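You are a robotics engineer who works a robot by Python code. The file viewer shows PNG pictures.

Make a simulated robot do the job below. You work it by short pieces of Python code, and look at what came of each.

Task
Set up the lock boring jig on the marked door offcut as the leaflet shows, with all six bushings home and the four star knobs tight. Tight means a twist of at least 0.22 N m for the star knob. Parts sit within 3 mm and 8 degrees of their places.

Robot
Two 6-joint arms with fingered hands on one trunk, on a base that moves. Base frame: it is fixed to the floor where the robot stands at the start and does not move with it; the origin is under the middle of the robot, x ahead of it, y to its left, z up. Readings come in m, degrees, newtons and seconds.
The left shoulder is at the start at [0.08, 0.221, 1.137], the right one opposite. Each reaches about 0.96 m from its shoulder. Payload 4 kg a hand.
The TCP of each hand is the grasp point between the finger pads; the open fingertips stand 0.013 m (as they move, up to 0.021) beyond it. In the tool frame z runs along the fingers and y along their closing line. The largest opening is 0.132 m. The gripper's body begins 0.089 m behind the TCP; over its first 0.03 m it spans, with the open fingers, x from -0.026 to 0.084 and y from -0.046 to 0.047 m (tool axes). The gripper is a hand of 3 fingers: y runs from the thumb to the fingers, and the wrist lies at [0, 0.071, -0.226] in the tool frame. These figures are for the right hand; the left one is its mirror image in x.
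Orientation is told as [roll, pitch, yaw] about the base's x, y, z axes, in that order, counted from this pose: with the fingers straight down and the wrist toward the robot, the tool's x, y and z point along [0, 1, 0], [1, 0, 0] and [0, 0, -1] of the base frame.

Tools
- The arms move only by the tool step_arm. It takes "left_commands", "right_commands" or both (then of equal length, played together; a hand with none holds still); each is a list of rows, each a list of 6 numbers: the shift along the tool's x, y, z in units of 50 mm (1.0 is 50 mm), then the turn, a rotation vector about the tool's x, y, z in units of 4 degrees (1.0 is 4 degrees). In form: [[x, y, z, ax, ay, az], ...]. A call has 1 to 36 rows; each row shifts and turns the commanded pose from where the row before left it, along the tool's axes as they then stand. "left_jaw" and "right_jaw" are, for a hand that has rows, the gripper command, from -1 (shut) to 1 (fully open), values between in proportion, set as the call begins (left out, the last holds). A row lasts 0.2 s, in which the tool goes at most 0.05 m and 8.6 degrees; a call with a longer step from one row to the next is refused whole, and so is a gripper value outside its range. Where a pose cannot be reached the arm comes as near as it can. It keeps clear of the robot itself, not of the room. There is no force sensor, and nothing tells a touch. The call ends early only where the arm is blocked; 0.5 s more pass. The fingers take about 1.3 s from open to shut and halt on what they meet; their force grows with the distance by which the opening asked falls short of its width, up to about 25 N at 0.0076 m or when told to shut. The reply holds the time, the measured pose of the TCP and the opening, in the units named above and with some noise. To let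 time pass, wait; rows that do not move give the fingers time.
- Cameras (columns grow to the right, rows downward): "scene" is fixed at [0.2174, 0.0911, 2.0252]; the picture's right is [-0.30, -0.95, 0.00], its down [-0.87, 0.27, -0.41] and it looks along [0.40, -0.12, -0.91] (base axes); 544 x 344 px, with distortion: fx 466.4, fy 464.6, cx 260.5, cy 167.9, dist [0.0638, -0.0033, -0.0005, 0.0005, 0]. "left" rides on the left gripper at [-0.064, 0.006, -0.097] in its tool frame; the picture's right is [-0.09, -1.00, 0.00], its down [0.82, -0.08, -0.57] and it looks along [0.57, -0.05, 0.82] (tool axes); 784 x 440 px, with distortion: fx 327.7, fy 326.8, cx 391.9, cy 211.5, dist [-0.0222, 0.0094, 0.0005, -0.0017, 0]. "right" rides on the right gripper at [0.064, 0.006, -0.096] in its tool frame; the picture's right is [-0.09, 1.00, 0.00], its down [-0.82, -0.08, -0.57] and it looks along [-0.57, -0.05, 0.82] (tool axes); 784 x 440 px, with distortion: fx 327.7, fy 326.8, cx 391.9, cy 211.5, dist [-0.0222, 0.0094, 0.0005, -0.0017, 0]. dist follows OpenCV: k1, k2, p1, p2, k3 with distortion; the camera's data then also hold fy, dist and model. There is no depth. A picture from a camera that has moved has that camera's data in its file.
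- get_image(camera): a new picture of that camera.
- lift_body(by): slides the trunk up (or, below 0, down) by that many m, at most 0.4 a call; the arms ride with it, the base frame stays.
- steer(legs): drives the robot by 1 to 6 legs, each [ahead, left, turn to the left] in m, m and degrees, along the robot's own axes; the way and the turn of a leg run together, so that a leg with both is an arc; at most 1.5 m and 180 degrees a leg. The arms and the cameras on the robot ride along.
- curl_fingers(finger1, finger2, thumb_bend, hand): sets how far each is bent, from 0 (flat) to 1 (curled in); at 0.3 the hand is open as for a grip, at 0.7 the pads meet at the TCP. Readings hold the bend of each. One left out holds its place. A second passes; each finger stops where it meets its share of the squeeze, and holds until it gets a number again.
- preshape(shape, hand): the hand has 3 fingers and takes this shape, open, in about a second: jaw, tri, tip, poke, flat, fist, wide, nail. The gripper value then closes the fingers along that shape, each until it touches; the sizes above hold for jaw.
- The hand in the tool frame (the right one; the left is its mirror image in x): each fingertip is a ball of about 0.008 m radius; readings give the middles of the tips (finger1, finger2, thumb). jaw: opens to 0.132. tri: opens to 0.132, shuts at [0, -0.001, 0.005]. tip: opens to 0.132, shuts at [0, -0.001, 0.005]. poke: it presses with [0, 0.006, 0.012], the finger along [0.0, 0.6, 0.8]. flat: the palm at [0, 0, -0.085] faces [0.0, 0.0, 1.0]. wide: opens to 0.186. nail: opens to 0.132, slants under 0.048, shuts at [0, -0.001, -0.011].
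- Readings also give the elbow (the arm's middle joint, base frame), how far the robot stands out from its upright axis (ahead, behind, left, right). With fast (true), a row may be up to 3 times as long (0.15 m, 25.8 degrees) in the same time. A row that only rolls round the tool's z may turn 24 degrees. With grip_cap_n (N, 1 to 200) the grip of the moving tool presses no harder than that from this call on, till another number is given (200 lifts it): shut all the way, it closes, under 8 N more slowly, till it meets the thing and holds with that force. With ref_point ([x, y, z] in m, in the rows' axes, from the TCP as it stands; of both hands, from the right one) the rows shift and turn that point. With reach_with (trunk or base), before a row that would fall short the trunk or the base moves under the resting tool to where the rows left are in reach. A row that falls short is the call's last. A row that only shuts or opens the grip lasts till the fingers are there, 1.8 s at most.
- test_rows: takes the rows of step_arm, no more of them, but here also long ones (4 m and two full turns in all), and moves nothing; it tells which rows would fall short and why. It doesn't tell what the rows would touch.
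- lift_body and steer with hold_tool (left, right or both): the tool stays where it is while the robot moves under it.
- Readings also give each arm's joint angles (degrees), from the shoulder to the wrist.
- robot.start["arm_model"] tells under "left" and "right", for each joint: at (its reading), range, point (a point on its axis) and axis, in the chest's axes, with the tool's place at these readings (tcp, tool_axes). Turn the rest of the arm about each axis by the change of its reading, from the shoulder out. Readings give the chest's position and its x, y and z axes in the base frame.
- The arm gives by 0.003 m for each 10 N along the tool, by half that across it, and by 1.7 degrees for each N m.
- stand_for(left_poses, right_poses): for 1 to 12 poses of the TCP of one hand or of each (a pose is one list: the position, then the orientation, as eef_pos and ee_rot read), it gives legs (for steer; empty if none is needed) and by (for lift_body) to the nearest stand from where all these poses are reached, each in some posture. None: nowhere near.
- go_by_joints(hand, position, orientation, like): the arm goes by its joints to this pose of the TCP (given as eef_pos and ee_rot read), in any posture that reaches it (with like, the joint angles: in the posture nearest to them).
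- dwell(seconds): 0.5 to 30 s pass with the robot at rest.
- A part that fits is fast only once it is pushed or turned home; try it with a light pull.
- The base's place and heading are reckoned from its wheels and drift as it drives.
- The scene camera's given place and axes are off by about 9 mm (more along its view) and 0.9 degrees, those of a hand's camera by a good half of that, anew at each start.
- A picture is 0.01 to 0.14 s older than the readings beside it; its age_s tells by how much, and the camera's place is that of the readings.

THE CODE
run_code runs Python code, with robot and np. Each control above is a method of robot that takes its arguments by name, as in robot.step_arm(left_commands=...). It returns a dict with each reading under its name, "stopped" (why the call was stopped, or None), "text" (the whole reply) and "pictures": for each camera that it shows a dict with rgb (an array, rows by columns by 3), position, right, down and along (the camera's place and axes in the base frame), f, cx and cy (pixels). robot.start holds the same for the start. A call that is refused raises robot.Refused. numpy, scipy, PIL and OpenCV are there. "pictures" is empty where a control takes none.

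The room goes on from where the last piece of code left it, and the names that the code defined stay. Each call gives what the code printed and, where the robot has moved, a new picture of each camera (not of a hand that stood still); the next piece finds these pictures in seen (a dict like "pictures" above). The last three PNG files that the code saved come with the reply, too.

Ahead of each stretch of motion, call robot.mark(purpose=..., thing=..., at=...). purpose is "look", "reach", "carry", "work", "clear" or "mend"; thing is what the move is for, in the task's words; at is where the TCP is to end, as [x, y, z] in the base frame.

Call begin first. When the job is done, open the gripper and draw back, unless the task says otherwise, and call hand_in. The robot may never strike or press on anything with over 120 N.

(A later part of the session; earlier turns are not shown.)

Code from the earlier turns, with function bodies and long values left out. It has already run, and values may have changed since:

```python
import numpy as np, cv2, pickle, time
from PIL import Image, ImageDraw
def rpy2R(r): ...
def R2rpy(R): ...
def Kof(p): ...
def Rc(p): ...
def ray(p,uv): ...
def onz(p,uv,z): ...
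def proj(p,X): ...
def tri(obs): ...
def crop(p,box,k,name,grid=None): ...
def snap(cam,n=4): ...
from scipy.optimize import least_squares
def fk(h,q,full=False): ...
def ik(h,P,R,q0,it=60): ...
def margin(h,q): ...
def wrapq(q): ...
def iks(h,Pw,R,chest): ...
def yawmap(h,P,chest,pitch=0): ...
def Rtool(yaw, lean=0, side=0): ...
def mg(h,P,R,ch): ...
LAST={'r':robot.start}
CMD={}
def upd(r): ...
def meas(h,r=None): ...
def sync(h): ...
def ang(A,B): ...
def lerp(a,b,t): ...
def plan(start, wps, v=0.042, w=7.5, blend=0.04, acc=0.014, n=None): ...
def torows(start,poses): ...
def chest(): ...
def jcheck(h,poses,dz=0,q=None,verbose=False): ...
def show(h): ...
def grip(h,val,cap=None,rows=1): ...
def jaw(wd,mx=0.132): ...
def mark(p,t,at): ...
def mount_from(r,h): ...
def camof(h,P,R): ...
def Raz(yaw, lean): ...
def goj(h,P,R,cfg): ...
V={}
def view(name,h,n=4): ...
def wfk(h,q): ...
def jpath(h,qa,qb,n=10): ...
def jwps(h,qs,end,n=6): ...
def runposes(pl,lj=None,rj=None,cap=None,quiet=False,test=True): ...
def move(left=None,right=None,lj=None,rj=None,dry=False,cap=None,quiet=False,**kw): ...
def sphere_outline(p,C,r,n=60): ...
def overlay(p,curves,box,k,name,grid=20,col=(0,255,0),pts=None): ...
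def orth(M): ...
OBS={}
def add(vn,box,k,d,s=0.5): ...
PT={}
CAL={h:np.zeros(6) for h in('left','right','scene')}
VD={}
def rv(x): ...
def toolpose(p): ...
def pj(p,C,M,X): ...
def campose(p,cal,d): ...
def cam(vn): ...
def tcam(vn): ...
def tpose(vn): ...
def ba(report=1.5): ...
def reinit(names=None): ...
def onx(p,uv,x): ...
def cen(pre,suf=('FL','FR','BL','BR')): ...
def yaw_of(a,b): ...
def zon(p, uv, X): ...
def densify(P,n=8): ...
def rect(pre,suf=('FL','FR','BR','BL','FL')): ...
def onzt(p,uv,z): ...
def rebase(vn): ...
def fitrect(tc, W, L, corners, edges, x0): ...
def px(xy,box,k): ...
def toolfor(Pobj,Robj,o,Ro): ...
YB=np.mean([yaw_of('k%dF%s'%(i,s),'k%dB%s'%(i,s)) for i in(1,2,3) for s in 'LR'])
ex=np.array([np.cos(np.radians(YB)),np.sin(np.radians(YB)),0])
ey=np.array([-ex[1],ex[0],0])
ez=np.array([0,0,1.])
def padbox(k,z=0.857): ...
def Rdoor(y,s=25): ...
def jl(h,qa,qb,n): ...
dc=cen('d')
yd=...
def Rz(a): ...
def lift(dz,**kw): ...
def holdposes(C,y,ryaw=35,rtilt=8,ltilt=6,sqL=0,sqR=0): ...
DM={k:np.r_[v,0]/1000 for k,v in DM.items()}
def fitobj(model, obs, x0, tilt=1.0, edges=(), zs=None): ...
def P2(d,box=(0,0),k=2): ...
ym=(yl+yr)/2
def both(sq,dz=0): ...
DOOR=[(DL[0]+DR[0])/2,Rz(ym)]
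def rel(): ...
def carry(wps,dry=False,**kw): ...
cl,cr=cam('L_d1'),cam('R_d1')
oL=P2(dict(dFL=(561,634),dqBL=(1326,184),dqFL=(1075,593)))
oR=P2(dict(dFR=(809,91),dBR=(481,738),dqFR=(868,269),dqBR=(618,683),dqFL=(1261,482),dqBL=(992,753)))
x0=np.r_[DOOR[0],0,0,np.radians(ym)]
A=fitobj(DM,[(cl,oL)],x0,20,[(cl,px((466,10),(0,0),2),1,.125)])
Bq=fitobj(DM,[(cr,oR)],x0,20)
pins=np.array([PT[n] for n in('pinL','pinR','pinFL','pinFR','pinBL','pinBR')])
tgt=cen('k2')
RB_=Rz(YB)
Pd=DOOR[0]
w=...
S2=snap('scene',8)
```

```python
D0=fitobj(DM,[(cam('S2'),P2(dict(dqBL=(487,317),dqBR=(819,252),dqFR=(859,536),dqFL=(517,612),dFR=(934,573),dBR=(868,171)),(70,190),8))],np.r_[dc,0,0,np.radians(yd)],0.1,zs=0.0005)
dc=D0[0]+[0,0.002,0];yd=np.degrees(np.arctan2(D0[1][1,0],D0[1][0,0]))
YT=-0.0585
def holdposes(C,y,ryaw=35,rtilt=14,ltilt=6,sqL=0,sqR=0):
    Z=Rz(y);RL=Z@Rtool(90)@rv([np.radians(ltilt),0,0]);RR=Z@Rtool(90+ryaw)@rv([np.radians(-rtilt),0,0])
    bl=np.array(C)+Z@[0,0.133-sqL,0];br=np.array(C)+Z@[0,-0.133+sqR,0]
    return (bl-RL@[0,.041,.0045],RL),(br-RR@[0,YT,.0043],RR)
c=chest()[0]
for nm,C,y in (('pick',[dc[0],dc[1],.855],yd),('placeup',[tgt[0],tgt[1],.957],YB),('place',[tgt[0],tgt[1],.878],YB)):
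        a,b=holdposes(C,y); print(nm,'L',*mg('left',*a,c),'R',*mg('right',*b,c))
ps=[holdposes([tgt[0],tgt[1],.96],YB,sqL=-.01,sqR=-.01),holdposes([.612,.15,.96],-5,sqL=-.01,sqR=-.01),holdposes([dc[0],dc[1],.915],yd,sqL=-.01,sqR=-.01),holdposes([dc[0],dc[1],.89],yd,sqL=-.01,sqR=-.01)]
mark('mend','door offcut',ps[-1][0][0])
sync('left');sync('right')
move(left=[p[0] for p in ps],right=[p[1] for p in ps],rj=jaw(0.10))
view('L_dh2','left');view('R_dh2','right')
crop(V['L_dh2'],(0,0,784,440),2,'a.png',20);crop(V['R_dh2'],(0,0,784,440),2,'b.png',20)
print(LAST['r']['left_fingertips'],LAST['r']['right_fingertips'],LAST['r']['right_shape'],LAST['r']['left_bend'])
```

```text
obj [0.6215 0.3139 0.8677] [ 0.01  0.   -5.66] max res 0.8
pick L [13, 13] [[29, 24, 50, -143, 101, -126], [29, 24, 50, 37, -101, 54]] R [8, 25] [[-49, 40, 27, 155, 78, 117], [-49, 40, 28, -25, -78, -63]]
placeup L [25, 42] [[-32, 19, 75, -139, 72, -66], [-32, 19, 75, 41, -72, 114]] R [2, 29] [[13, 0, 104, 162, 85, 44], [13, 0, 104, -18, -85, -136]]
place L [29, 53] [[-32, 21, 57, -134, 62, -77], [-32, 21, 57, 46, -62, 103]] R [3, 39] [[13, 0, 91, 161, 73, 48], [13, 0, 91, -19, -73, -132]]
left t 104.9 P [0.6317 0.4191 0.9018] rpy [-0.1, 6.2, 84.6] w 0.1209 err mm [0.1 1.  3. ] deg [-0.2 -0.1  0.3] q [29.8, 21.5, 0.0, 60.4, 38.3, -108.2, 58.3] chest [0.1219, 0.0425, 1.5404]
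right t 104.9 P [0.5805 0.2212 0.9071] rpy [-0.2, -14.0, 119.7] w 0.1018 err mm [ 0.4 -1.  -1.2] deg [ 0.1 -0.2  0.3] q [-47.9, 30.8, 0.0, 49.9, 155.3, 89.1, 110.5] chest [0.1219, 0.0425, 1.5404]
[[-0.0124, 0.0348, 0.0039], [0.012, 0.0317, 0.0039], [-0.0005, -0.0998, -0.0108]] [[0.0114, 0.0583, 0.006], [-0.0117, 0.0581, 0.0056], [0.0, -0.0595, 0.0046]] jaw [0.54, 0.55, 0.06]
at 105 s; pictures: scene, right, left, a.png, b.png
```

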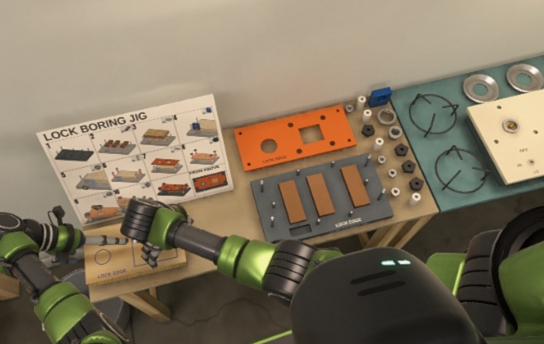

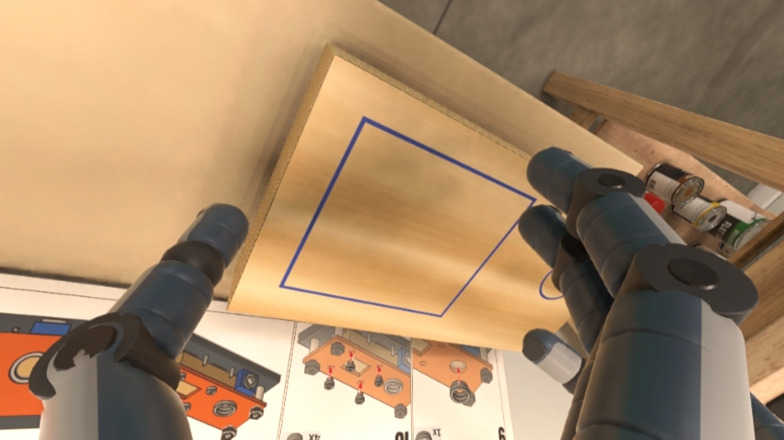

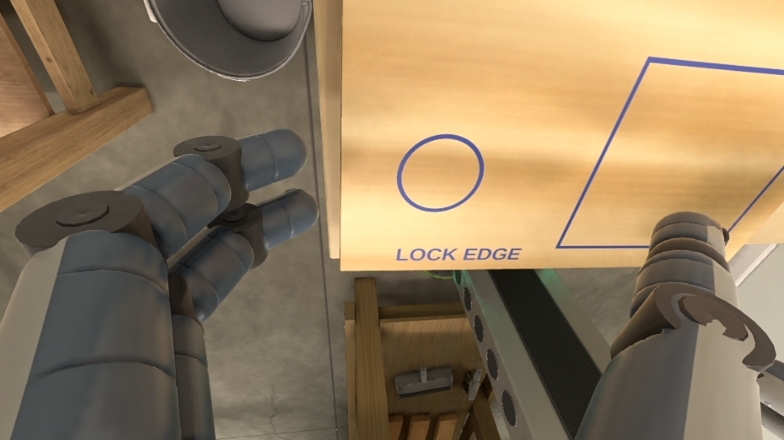

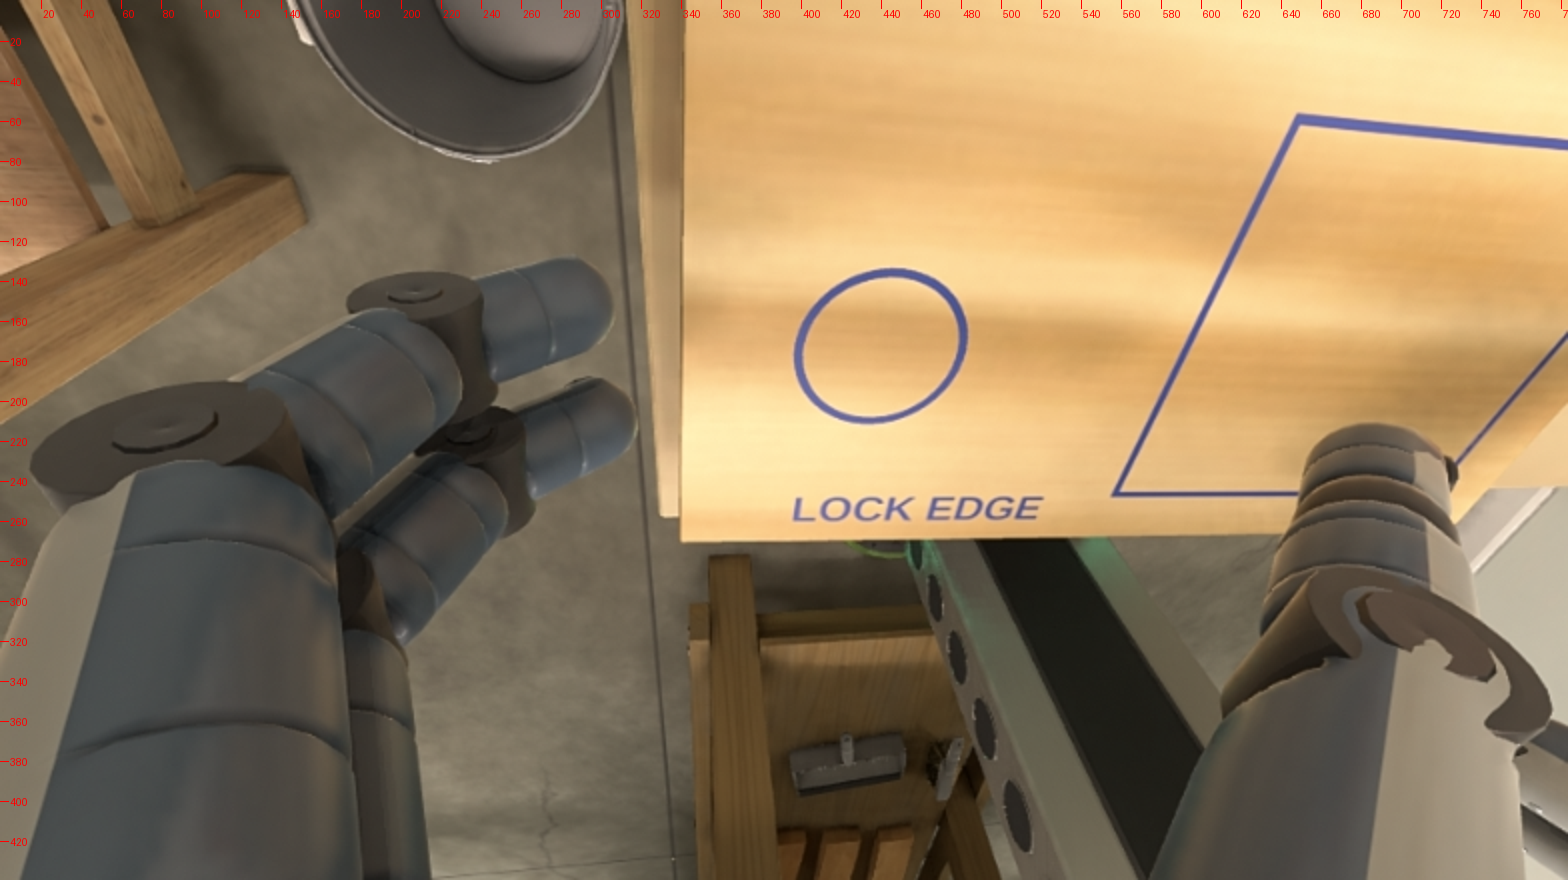

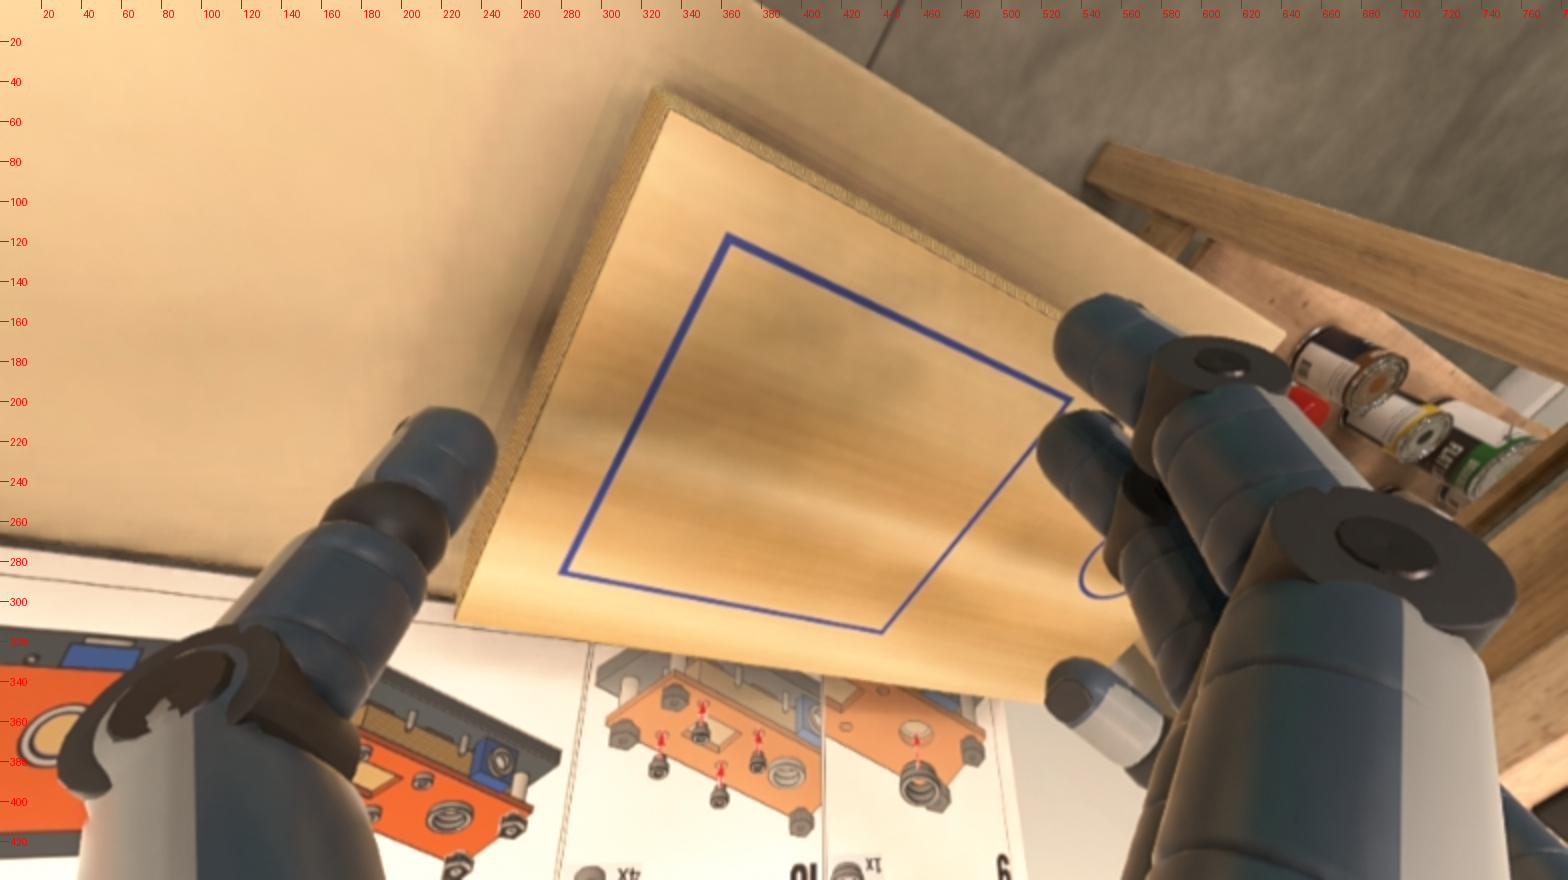

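```python
x0=np.r_[dc,0,0,np.radians(yd)]
cl,cr=cam('L_dh2'),cam('R_dh2')
DL=fitobj(DM,[(cl,P2(dict(dFL=(681,542),dqBL=(1299,119),dqFL=(1116,494))))],x0,0.1,[(cl,px((684,20),(0,0),2),1,.125)],zs=0.001)
DR=fitobj(DM,[(cr,P2(dict(dFR=(671,111),dBR=(456,620),dqFR=(729,239),dqBR=(564,571),dqFL=(1068,400),dqBL=(881,632))))],x0,0.1)
rebase('L_dh2');rebase('R_dh2')
ym=np.mean([np.degrees(np.arctan2(D[1][1,0],D[1][0,0])) for D in(DL,DR)])
DEP=0.013
a1=holdposes(DL[0]+[0,0,-DEP],ym,sqL=0.005)[0]
b0=holdposes(DR[0]+[0,0,-DEP]+[-.001,0,0],ym,sqR=-0.004)[1];b1=holdposes(DR[0]+[0,0,-DEP]+[-.001,0,0],ym,sqR=0.0005)[1]
r=upd(robot.curl_fingers(finger1=0.43,finger2=0.43,hand='left'));print(r['left_fingertips'])
move(left=[(a1[0],a1[1],0.012)],right=[(b0[0],b0[1],0.012),(b1[0],b1[1],0.004)],blend=0.002)
def st():
    r=LAST['r'];print('t',r['time'],'Lf',np.array(r['left_fingertips'])[:2,1],'Rth',r['right_fingertips'][2][1],'Rf',np.array(r['right_fingertips'])[:2,1],'errL',((meas('left')[0]-CMD['left'][0])*1000).round(1),'errR',((meas('right')[0]-CMD['right'][0])*1000).round(1))
st()
upd(robot.curl_fingers(finger1=0.8,finger2=0.8,hand='left'));st()
def idle(n=3): 
    upd(robot.step_arm(left_commands=[[0]*6]*n,right_commands=[[0]*6]*n));st()
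for i in range(3): idle()
```

```text
obj [0.622  0.3122 0.8675] [-0.03  0.01 -5.44] max res 0.6
obj [0.6223 0.3131 0.8664] [ 0.07  0.01 -5.51] max res 1.2
[[-0.0117, 0.0518, 0.0057], [0.0119, 0.053, 0.0055], [-0.0005, -0.0998, -0.0108]]
left t 107.4 P [0.6306 0.3981 0.8631] rpy [0.0, 5.7, 84.6] w 0.1382 err mm [ 0.3 -1.4 -0.2] deg [ 0.3 -0.   0.1] q [27.5, 22.0, 0.0, 53.0, 37.7, -101.1, 55.5] chest [0.1219, 0.0425, 1.5404]
right t 107.4 P [0.5805 0.2296 0.8713] rpy [0.1, -13.7, 119.1] w 0.1023 err mm [-0.7 -0.1 -0.4] deg [-0.3 -0.1 -0.4] q [-48.5, 37.2, 0.0, 32.3, 155.0, 79.6, 116.2] chest [0.1219, 0.0425, 1.5404]
t 107.4 Lf [0.0518 0.053 ] Rth -0.0597 Rf [0.0583 0.0581] errL [ 0.3 -1.4 -0.2] errR [-0.7 -0.1 -0.4]
t 108.8 Lf [0.0268 0.0274] Rth -0.066 Rf [0.0583 0.0581] errL [ 1.8  3.4 -1.8] errR [-0.8 -3.4 -1.6]
t 110.0 Lf [0.0268 0.0274] Rth -0.0614 Rf [0.0583 0.0581] errL [ 2.1  3.9 -1.6] errR [-1.3 -7.5 -2.4]
t 110.7 Lf [0.0268 0.0281] Rth -0.0595 Rf [0.0583 0.0581] errL [ 2.2  4.  -0.6] errR [-1.4 -8.  -2.5]
t 111.4 Lf [0.0268 0.0281] Rth -0.0595 Rf [0.0583 0.0581] errL [ 2.2  4.2 -0.6] errR [-1.1 -8.6 -3. ]
at 111 s; pictures: scene, right, left
```

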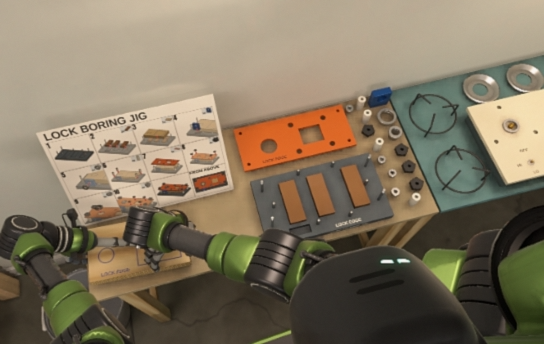

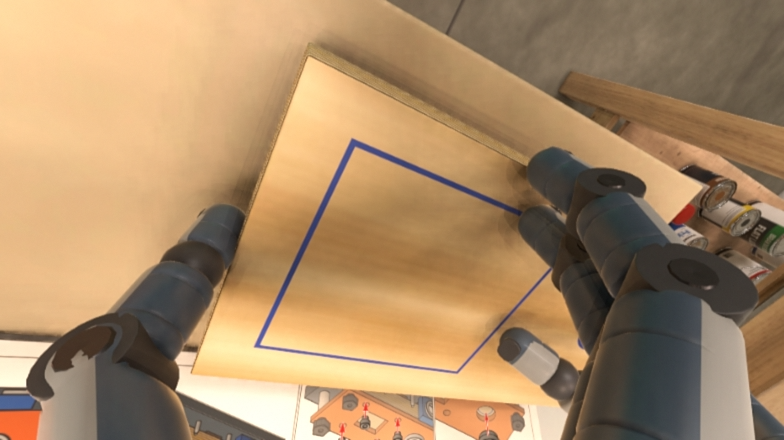

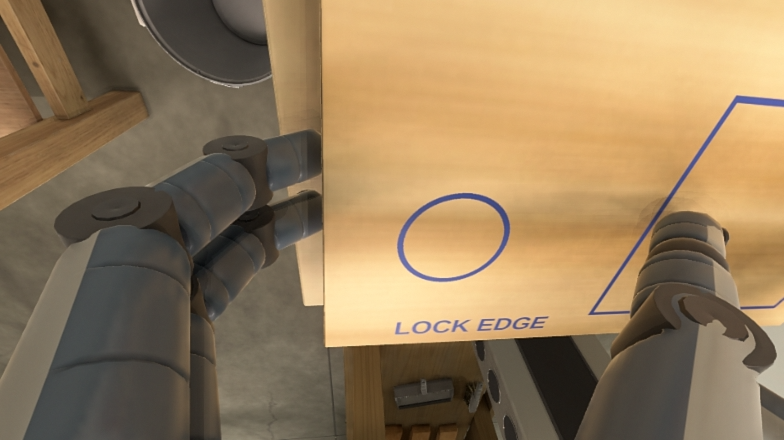

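```python
view('L_d3','left',2);view('R_d3','right',2)
DOOR=[(DL[0]+DR[0])/2-[0,.012,0],Rz(ym)]
mark('carry','door offcut',[tgt[0],tgt[1],.88])
carry([(DOOR[0]+[0,-.003,.014],DOOR[1],0.004)]);st()
view('L_d4','left',2);view('R_d4','right',2)
idle(5)
view('L_d5','left',2);view('R_d5','right',2)
im=np.concatenate([np.concatenate([V[a+'_d%d'%i]['rgb'] for a in 'LR'],1) for i in(3,4,5)],0);Image.fromarray(im).save('a.png')
```

```text
left 4 (np.float64(11.5), np.float64(1.2), array([  27.4,   21. ,    0. ,   56.7,   38.4, -103.5,   57.6]))
right 4 (np.float64(8.7), np.float64(2.2), array([-48.1,  34.8,   0. ,  38.9, 155.3,  83.2, 113.6]))
left t 112.6 P [0.6326 0.4016 0.8755] rpy [-0.2, 5.3, 84.7] w 0.1144 err mm [ 2.3  5.1 -1.8] deg [ 0.7 -0.3  0.2] q [27.6, 20.8, 0.0, 57.3, 37.8, -103.2, 57.4] chest [0.1222, 0.0428, 1.5407]
right t 112.6 P [0.5805 0.2189 0.8817] rpy [1.2, -13.3, 118.1] w 0.1007 err mm [-0.7 -7.8 -4. ] deg [-1.2  0.7 -1.1] q [-47.8, 34.2, 0.0, 39.5, 155.2, 84.6, 114.0] chest [0.1222, 0.0428, 1.5407]
[[-0.0117, 0.0282, 0.0041], [0.0121, 0.0281, 0.0037]] [0.0008, -0.0577, 0.004]
t 112.6 Lf [0.0282 0.0281] Rth -0.0577 Rf [0.0583 0.0581] errL [ 2.3  5.1 -1.8] errR [-0.7 -7.8 -4. ]
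t 114.1 Lf [0.0282 0.0281] Rth -0.0585 Rf [0.0583 0.0581] errL [ 2.3  4.8 -1.9] errR [-0.7 -7.4 -3.7]
at 114 s; pictures: scene, right, left, a.png
```

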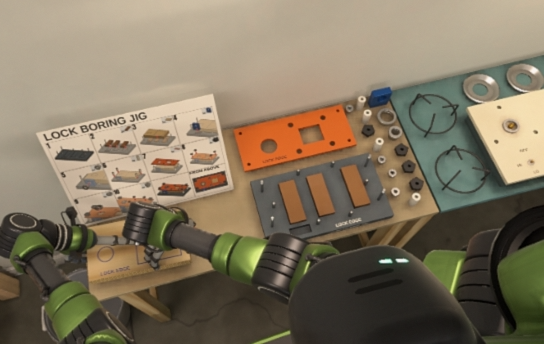

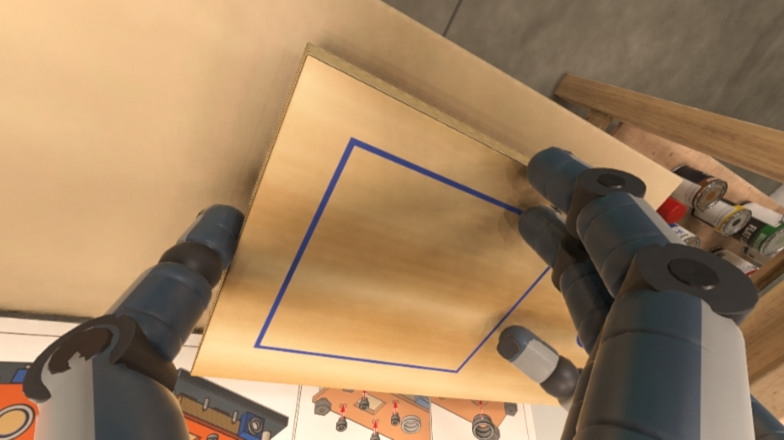

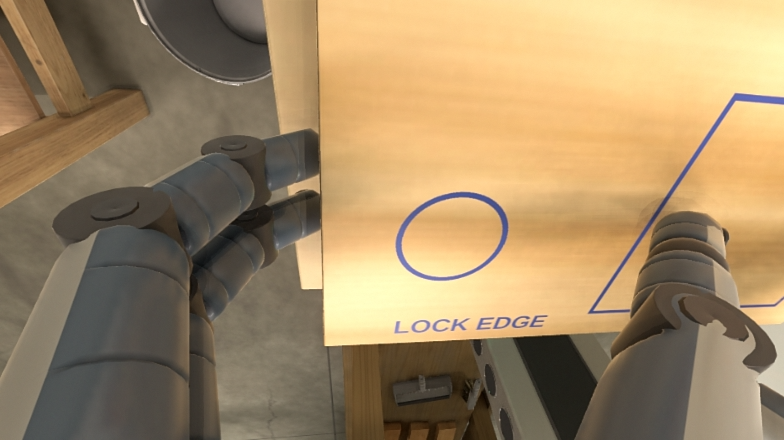

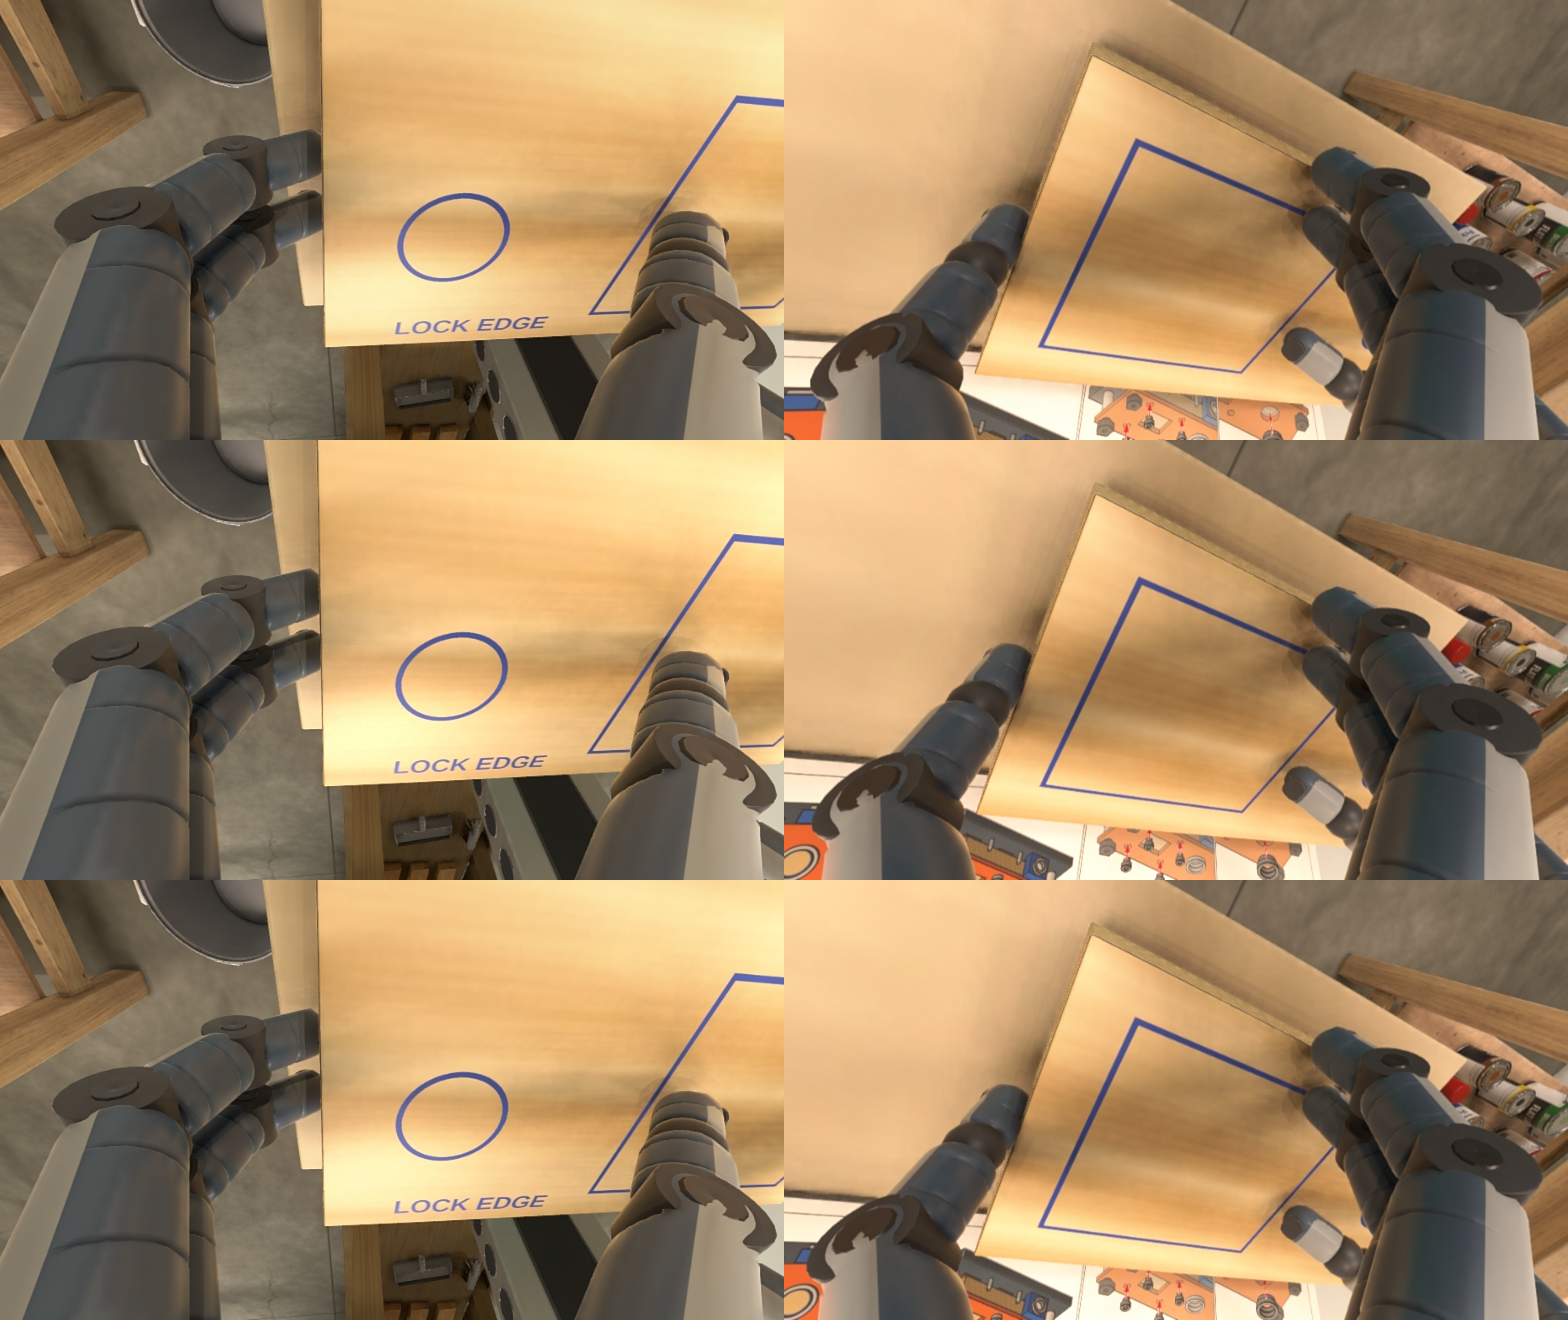

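```python
def sub(vn,uv,w=4):
    g=cv2.cvtColor(V[vn]['rgb'],cv2.COLOR_RGB2GRAY).astype(np.float32)
    return cv2.cornerSubPix(g,np.array([[uv]],np.float32),(w,w),(-1,-1),(3,30,.01))[0,0].astype(float)
oL=dict(dFL=(324,345.5),dqBL=(736.5,96.5),dqFL=(590.5,311.5));oR=dict(dFR=(307,55),dBR=(193,375.5),dqFR=(353,142),dqBR=(257.5,346),dqBL=(457,371))
oL={k:np.array(v,float) for k,v in oL.items()};oR={k:np.array(v,float) for k,v in oR.items()}
def doorfit(vl,vr,x0):
    cl,cr=cam(vl),cam(vr)
    A=fitobj(DM,[(cl,oL)],x0,20,[(cl,np.array([317.5,10]),1,.125)]);Bq=fitobj(DM,[(cr,oR)],x0,20)
    for h,vn,D in(('left',vl,A),('right',vr,Bq)):
        P,R=tpose(vn); print(h,[(D[1].T@(P+R@t-D[0])*1000).round(1) for t in V[vn]['tips']])
    return A,Bq
A,Bq=doorfit('L_d5','R_d5',np.r_[DOOR[0],0,0,np.radians(ym)])
DOOR[:]=[(A[0]+Bq[0])/2,lerp(A,Bq,.5)[1]];Pd=DOOR[0]
carry([(np.array([Pd[0]-.003,Pd[1]-.07,Pd[2]+.012]),lerp(DOOR,(Pd,RB_),.5)[1],0.018)],acc=0.005);st()
```

```text
obj [0.6201 0.2995 0.8819] [ 1.18  0.06 -5.91] max res 0.1
obj [0.6204 0.3007 0.882 ] [ 1.48  0.52 -5.35] max res 1.8
left [array([ 12.5, 130.3, -16.6]), array([-11.3, 130. , -16.3]), array([ 2.7,  4.7, 12.5])]
right [array([-73.3, -42.4,   8.4]), array([-53.9, -29.8,   8.1]), array([  -0.3, -131.7,  -13.9])]
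left 7 (np.float64(11.5), np.float64(2.6), array([  20.4,   14. ,    0. ,   68.6,   42.5, -102.2,   67.1]))
right 7 (np.float64(8.8), np.float64(4.9), array([-43.2,  22. ,   0. ,  62.1, 154.1,  90.5, 103.7]))
left t 115.9 P [0.6277 0.3326 0.8845] rpy [0.0, 6.0, 85.6] w 0.1145 err mm [ 2.2  6.  -3.6] deg [ 0.7  0.1 -0. ] q [20.7, 14.3, 0.0, 68.1, 41.7, -102.1, 66.6] chest [0.1219, 0.0413, 1.5412]
right t 115.9 P [0.5775 0.1501 0.8959] rpy [1.2, -12.9, 119.0] w 0.1014 err mm [-2.2 -5.9 -2.6] deg [-0.9  0.6 -1.4] q [-43.0, 21.6, 0.0, 62.5, 154.0, 91.7, 104.4] chest [0.1219, 0.0413, 1.5412]
[[-0.0117, 0.0282, 0.0041], [0.0121, 0.0281, 0.0037]] [-0.0005, -0.0603, 0.0033]
t 115.9 Lf [0.0282 0.0281] Rth -0.0603 Rf [0.0583 0.0581] errL [ 2.2  6.  -3.6] errR [-2.2 -5.9 -2.6]
at 116 s; pictures: scene, right, left
```

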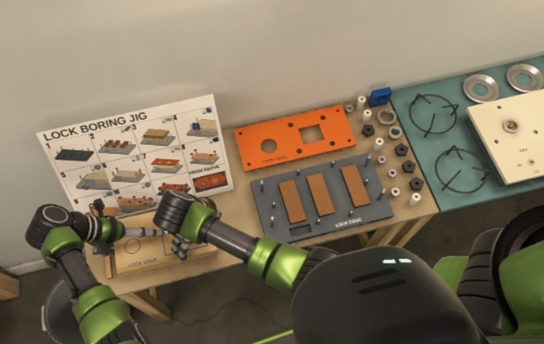

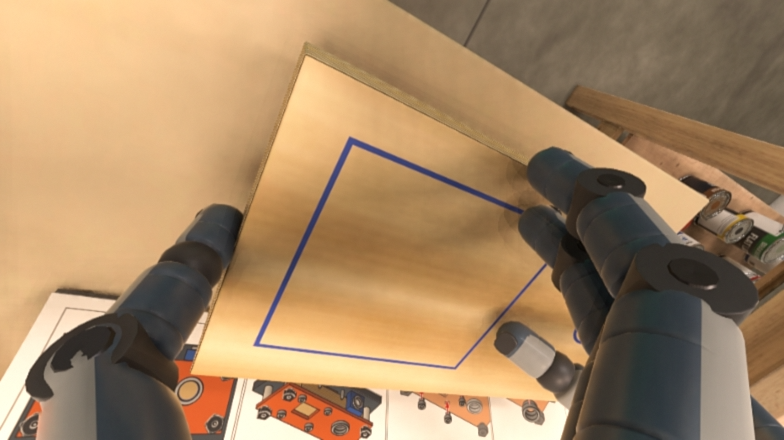

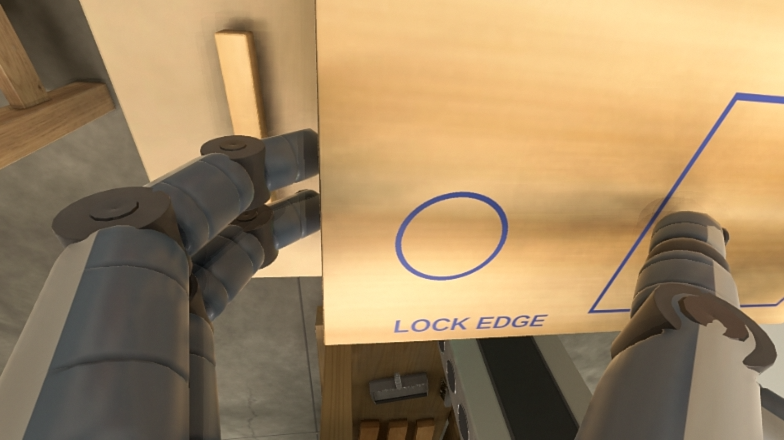

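```python
tgt=cen('k2');Pd=DOOR[0]
w=[(np.array([.612,.135,.968]),RB_),(np.array([tgt[0],tgt[1],.968]),RB_),(np.array([tgt[0],tgt[1],.918]),RB_,0.012)]
carry(w,v=0.024,acc=0.005,blend=0.02);st()
view('L_d6','left',2);view('R_d6','right',2)
for vn,f in(('L_d6','a.png'),('R_d6','b.png')):
    overlay(cam(vn),[rect('sl'),rect('b')]+[PT[n] for n in PT if n[:3]=='pin' or n[:2] in('st','sb','bu','sp','kn') or n[0] in 'cs' and len(n)==3],(0,0,784,440),2,f,20)
```

```text
left 25 (np.float64(11.4), np.float64(4.0), array([-31.8,  19.5,   0. ,  64.3,  45.4, -64.8, 105.3]))
right 25 (np.float64(4.2), np.float64(5.4), array([ 11.1,  -1.1,   0. ,  96.4, 159.5,  77.1,  48.4]))
left t 121.2 P [ 0.6146 -0.0951  0.9043] rpy [0.0, 6.4, 86.5] w 0.1162 err mm [-2.1  4.4 -6.7] deg [ 0.9  0.2 -0.3] q [-31.7, 18.9, 0.0, 64.6, 44.7, -65.2, 105.4] chest [0.1221, 0.0374, 1.5401]
right t 121.2 P [ 0.5737 -0.2779  0.9226] rpy [1.3, -12.4, 120.1] w 0.1008 err mm [-0.5 -7.1 -0.7] deg [-0.7  0.5 -1.4] q [11.5, -1.1, 0.0, 96.6, 158.5, 77.7, 49.1] chest [0.1221, 0.0374, 1.5401]
[[-0.0122, 0.0297, 0.0046], [0.0119, 0.0306, 0.0053]] [0.0, -0.0597, 0.0045]
t 121.2 Lf [0.0297 0.0306] Rth -0.0597 Rf [0.0583 0.0581] errL [-2.1  4.4 -6.7] errR [-0.5 -7.1 -0.7]
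at 121 s; pictures: scene, right, left, a.png, b.png
```

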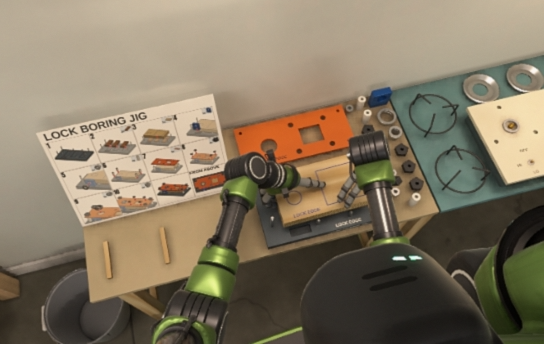

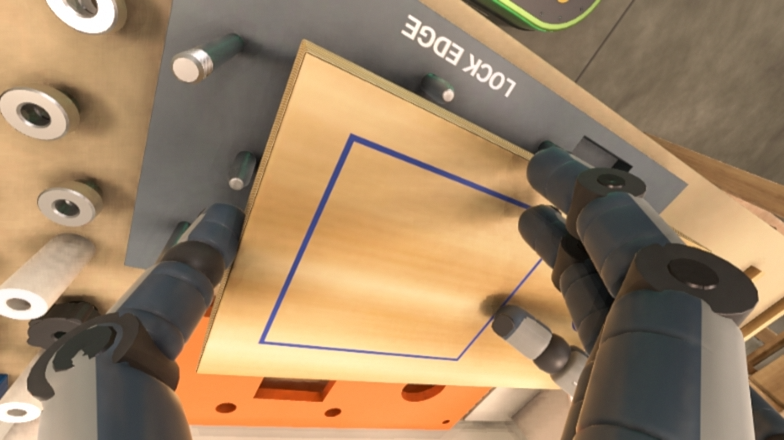

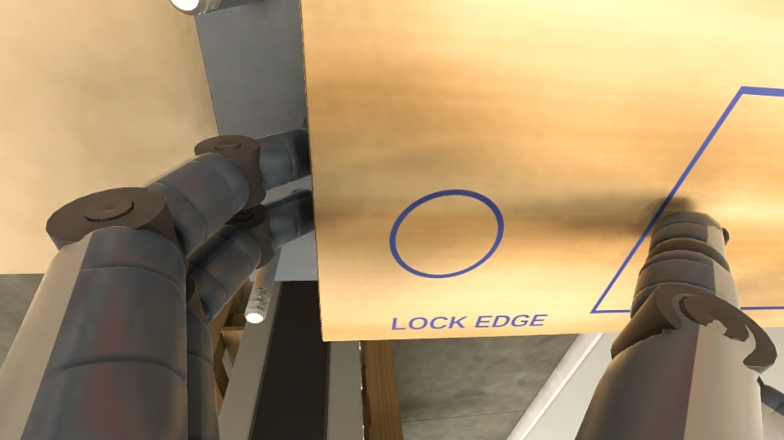

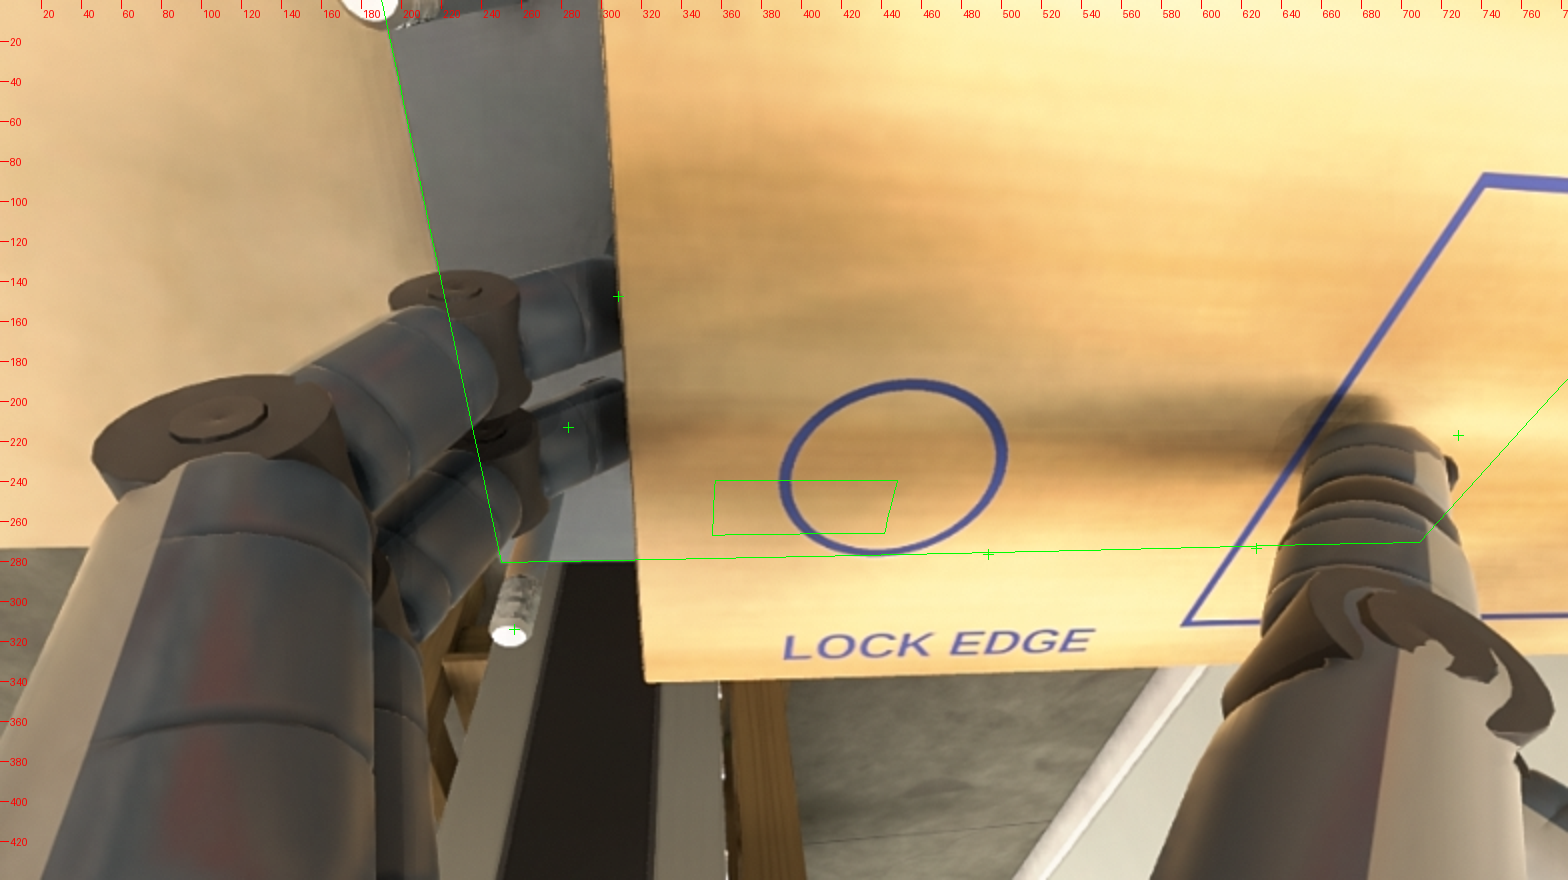

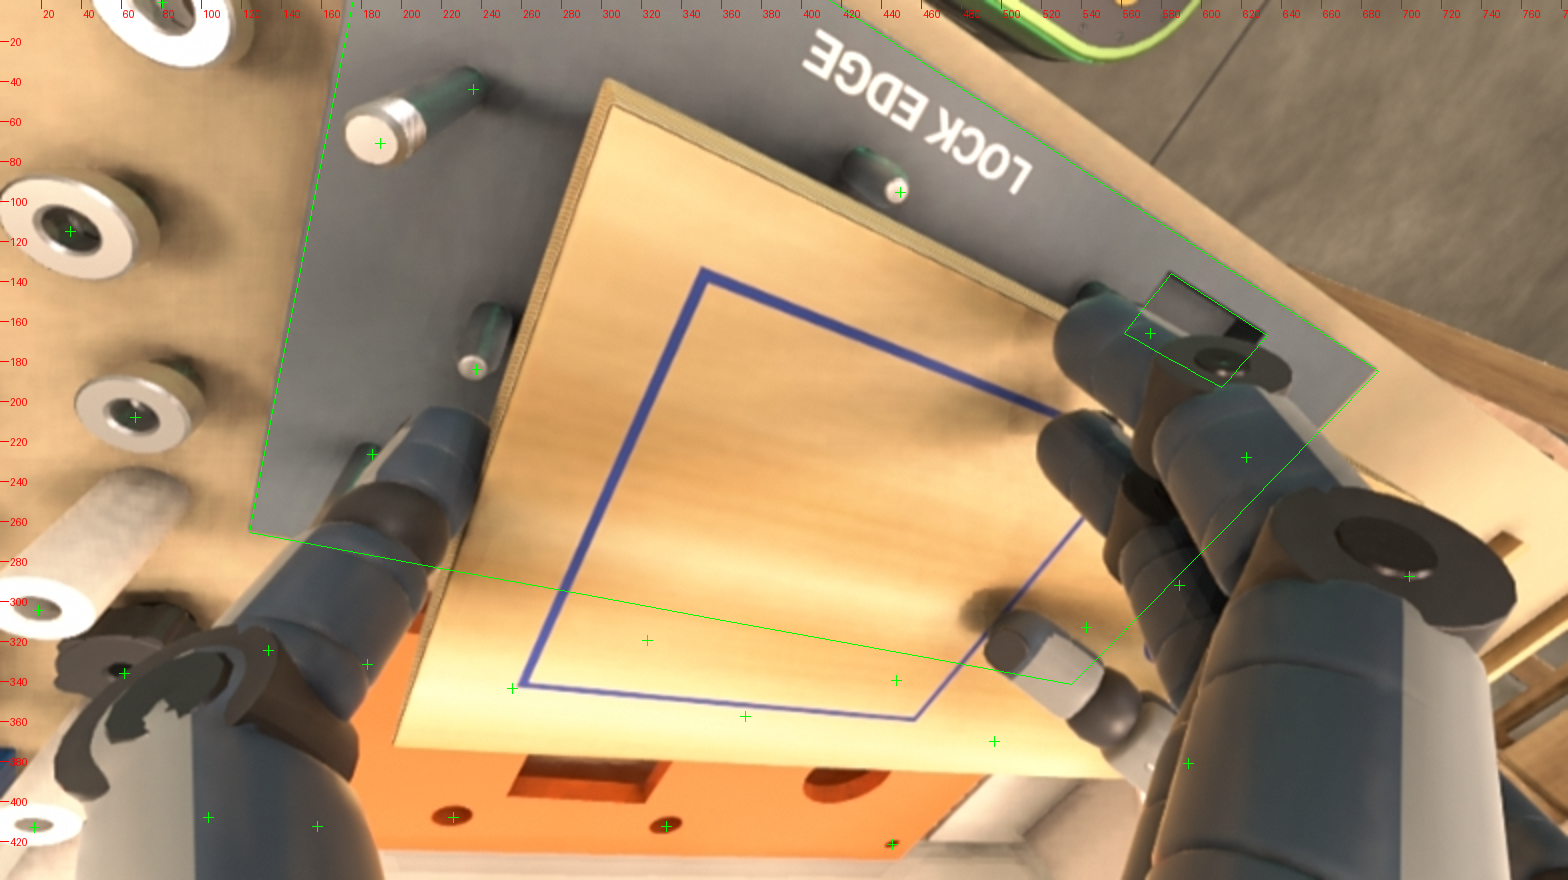

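```python
def reg(vn,d=None,box=(0,0),k=2,s=0.6,sp=0.001,sr=0.2):
    if d: add(vn,box,k,d,s)
    p=V[vn];ks=[kk for kk in OBS if kk[0]==vn and kk[1] in PT];X=np.array([PT[kk[1]] for kk in ks]);uv=np.array([OBS[kk][0] for kk in ks]);sg=np.array([OBS[kk][1] for kk in ks])
    def res(x):
        C,M=campose(p,CAL[p['h']],x);return np.r_[((pj(p,C,M,X)-uv)/sg[:,None]).ravel(),x[:3]/sp,x[3:]/np.radians(sr)]
    s_=least_squares(res,np.zeros(6),x_scale=1e-3,loss='soft_l1',f_scale=2);VD[vn]=s_.x
    print('reg',vn,(s_.x[:3]*1000).round(1),np.degrees(s_.x[3:]).round(2),{kk[1]:e.round(1).tolist() for kk,e in zip(ks,s_.fun[:2*len(ks)].reshape(-1,2)*sg[:,None]) if np.abs(e).max()>1})
reg('R_d6',dict(stFR=(372,140),pinR=(473,367),pinFR=(897,190),slFR=(1171,271),slFL=(1268,335),bFL=(1376,370),bBR=(249,531),bu2=(71,229),bu3=(133,414),sp2=(37,608),sp3=(34,825),sBR=(452,816),sBL=(666,825),cBL=(892,844),qBR=(507,796),qBL=(647,803)))
reg('L_d6',dict(stFL=(509,636)))
oL=P2(dict(dFL=(646,683),dqBL=(1485,180),dqFL=(1187,623)));oR=P2(dict(dFR=(613,105),dBR=(396,745),dqFR=(706,275),dqBR=(523,683),dqBL=(914,718)))
x0=np.r_[DOOR[0],0,0,np.radians(YB)]
cl,cr=cam('L_d6'),cam('R_d6')
A=fitobj(DM,[(cl,oL)],x0,20,[(cl,px((601,10),(0,0),2),1,.125)]);Bq=fitobj(DM,[(cr,oR)],x0,20)
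print(tgt,YB)
for D in(A,Bq): print([((D[0]+D[1]@[0,sy*.125,-.034]-tgt)@np.array([ex,ey,ez]).T*1000).round(1) for sy in(1,-1)])
for h,vn,D in(('left','L_d6',A),('right','R_d6',Bq)):
        P,R=tpose(vn); print(h,[(D[1].T@(P+R@t-D[0])*1000).round(1) for t in V[vn]['tips']])
```

```text
reg R_d6 [0.1 1.  0.4] [-0.13 -0.05 -0.08] {'bFL': [1.3, -0.0], 'bu2': [-1.0, 0.1]}
reg L_d6 [ 0.4 -0.8 -1. ] [-0.03 -0.03  0.01] {}
obj [ 0.6087 -0.1954  0.9147] [-1.88 -0.51 -2.63] max res 0.3
obj [ 0.6085 -0.1938  0.9158] [-1.71  0.   -2.64] max res 1.5
[ 0.6103 -0.196   0.8448] -3.399964743690657
[array([ -3. , 124.4,  31.8]), array([   0.3, -125.5,   40. ])]
[array([ -3.6, 126.1,  33.3]), array([  -0.3, -123.8,   40.7])]
left [array([ 13.4, 129.5, -15.6]), array([-10.7, 130.7, -16.2]), array([ 0.3,  1.8, 10.1])]
right [array([-71.8, -42.4,  13. ]), array([-52.2, -30. ,  13.2]), array([   0.2, -132.8,  -13.6])]
at 121 s; pictures: none, as the robot has not moved
```

```python
DOOR[:]=[(A[0]+Bq[0])/2,lerp(A,Bq,.5)[1]]
carry([(np.array([tgt[0],tgt[1],.913]),RB_,0.004),(np.array([tgt[0],tgt[1],.8945]),RB_,0.004)],acc=0.004,blend=0.001);st()
view('L_d7','left',2);view('R_d7','right',2)
for vn,f in(('L_d7','a.png'),('R_d7','b.png')):
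    overlay(cam(vn),[rect('sl'),rect('b')]+[PT[n] for n in PT if n[:3]=='pin' or n[:2] in('st','sb','bu','sp','kn') or n[0] in 'cs' and len(n)==3],(0,0,784,440),2,f,20)
```

```text
left 8 (np.float64(49.1), np.float64(0.9), array([-32. ,  21.5,   0. ,  59. ,  44.9, -63.4, 103.3]))
right 8 (np.float64(2.9), np.float64(1.4), array([ 11.9,  -0.6,   0. ,  92.3, 160.9,  74.2,  49.5]))
left t 123.2 P [ 0.6167 -0.097   0.8857] rpy [0.5, 4.5, 86.1] w 0.1161 err mm [-2.9  4.  -7.5] deg [1.1 0.4 0.1] q [-32.3, 21.4, 0.0, 58.4, 44.1, -63.0, 103.7] chest [0.1221, 0.0375, 1.5401]
right t 123.2 P [ 0.5742 -0.2795  0.8997] rpy [0.7, -13.9, 119.5] w 0.1008 err mm [-0.7 -7.5 -0.6] deg [-0.9  0.6 -1.3] q [12.7, -0.5, 0.0, 92.3, 159.8, 74.6, 49.9] chest [0.1221, 0.0375, 1.5401]
[[-0.0122, 0.0297, 0.0046], [0.0119, 0.0306, 0.0053]] [0.0, -0.0597, 0.0045]
t 123.2 Lf [0.0297 0.0306] Rth -0.0597 Rf [0.0583 0.0581] errL [-2.9  4.  -7.5] errR [-0.7 -7.5 -0.6]
at 123 s; pictures: scene, right, left, a.png, b.png
```

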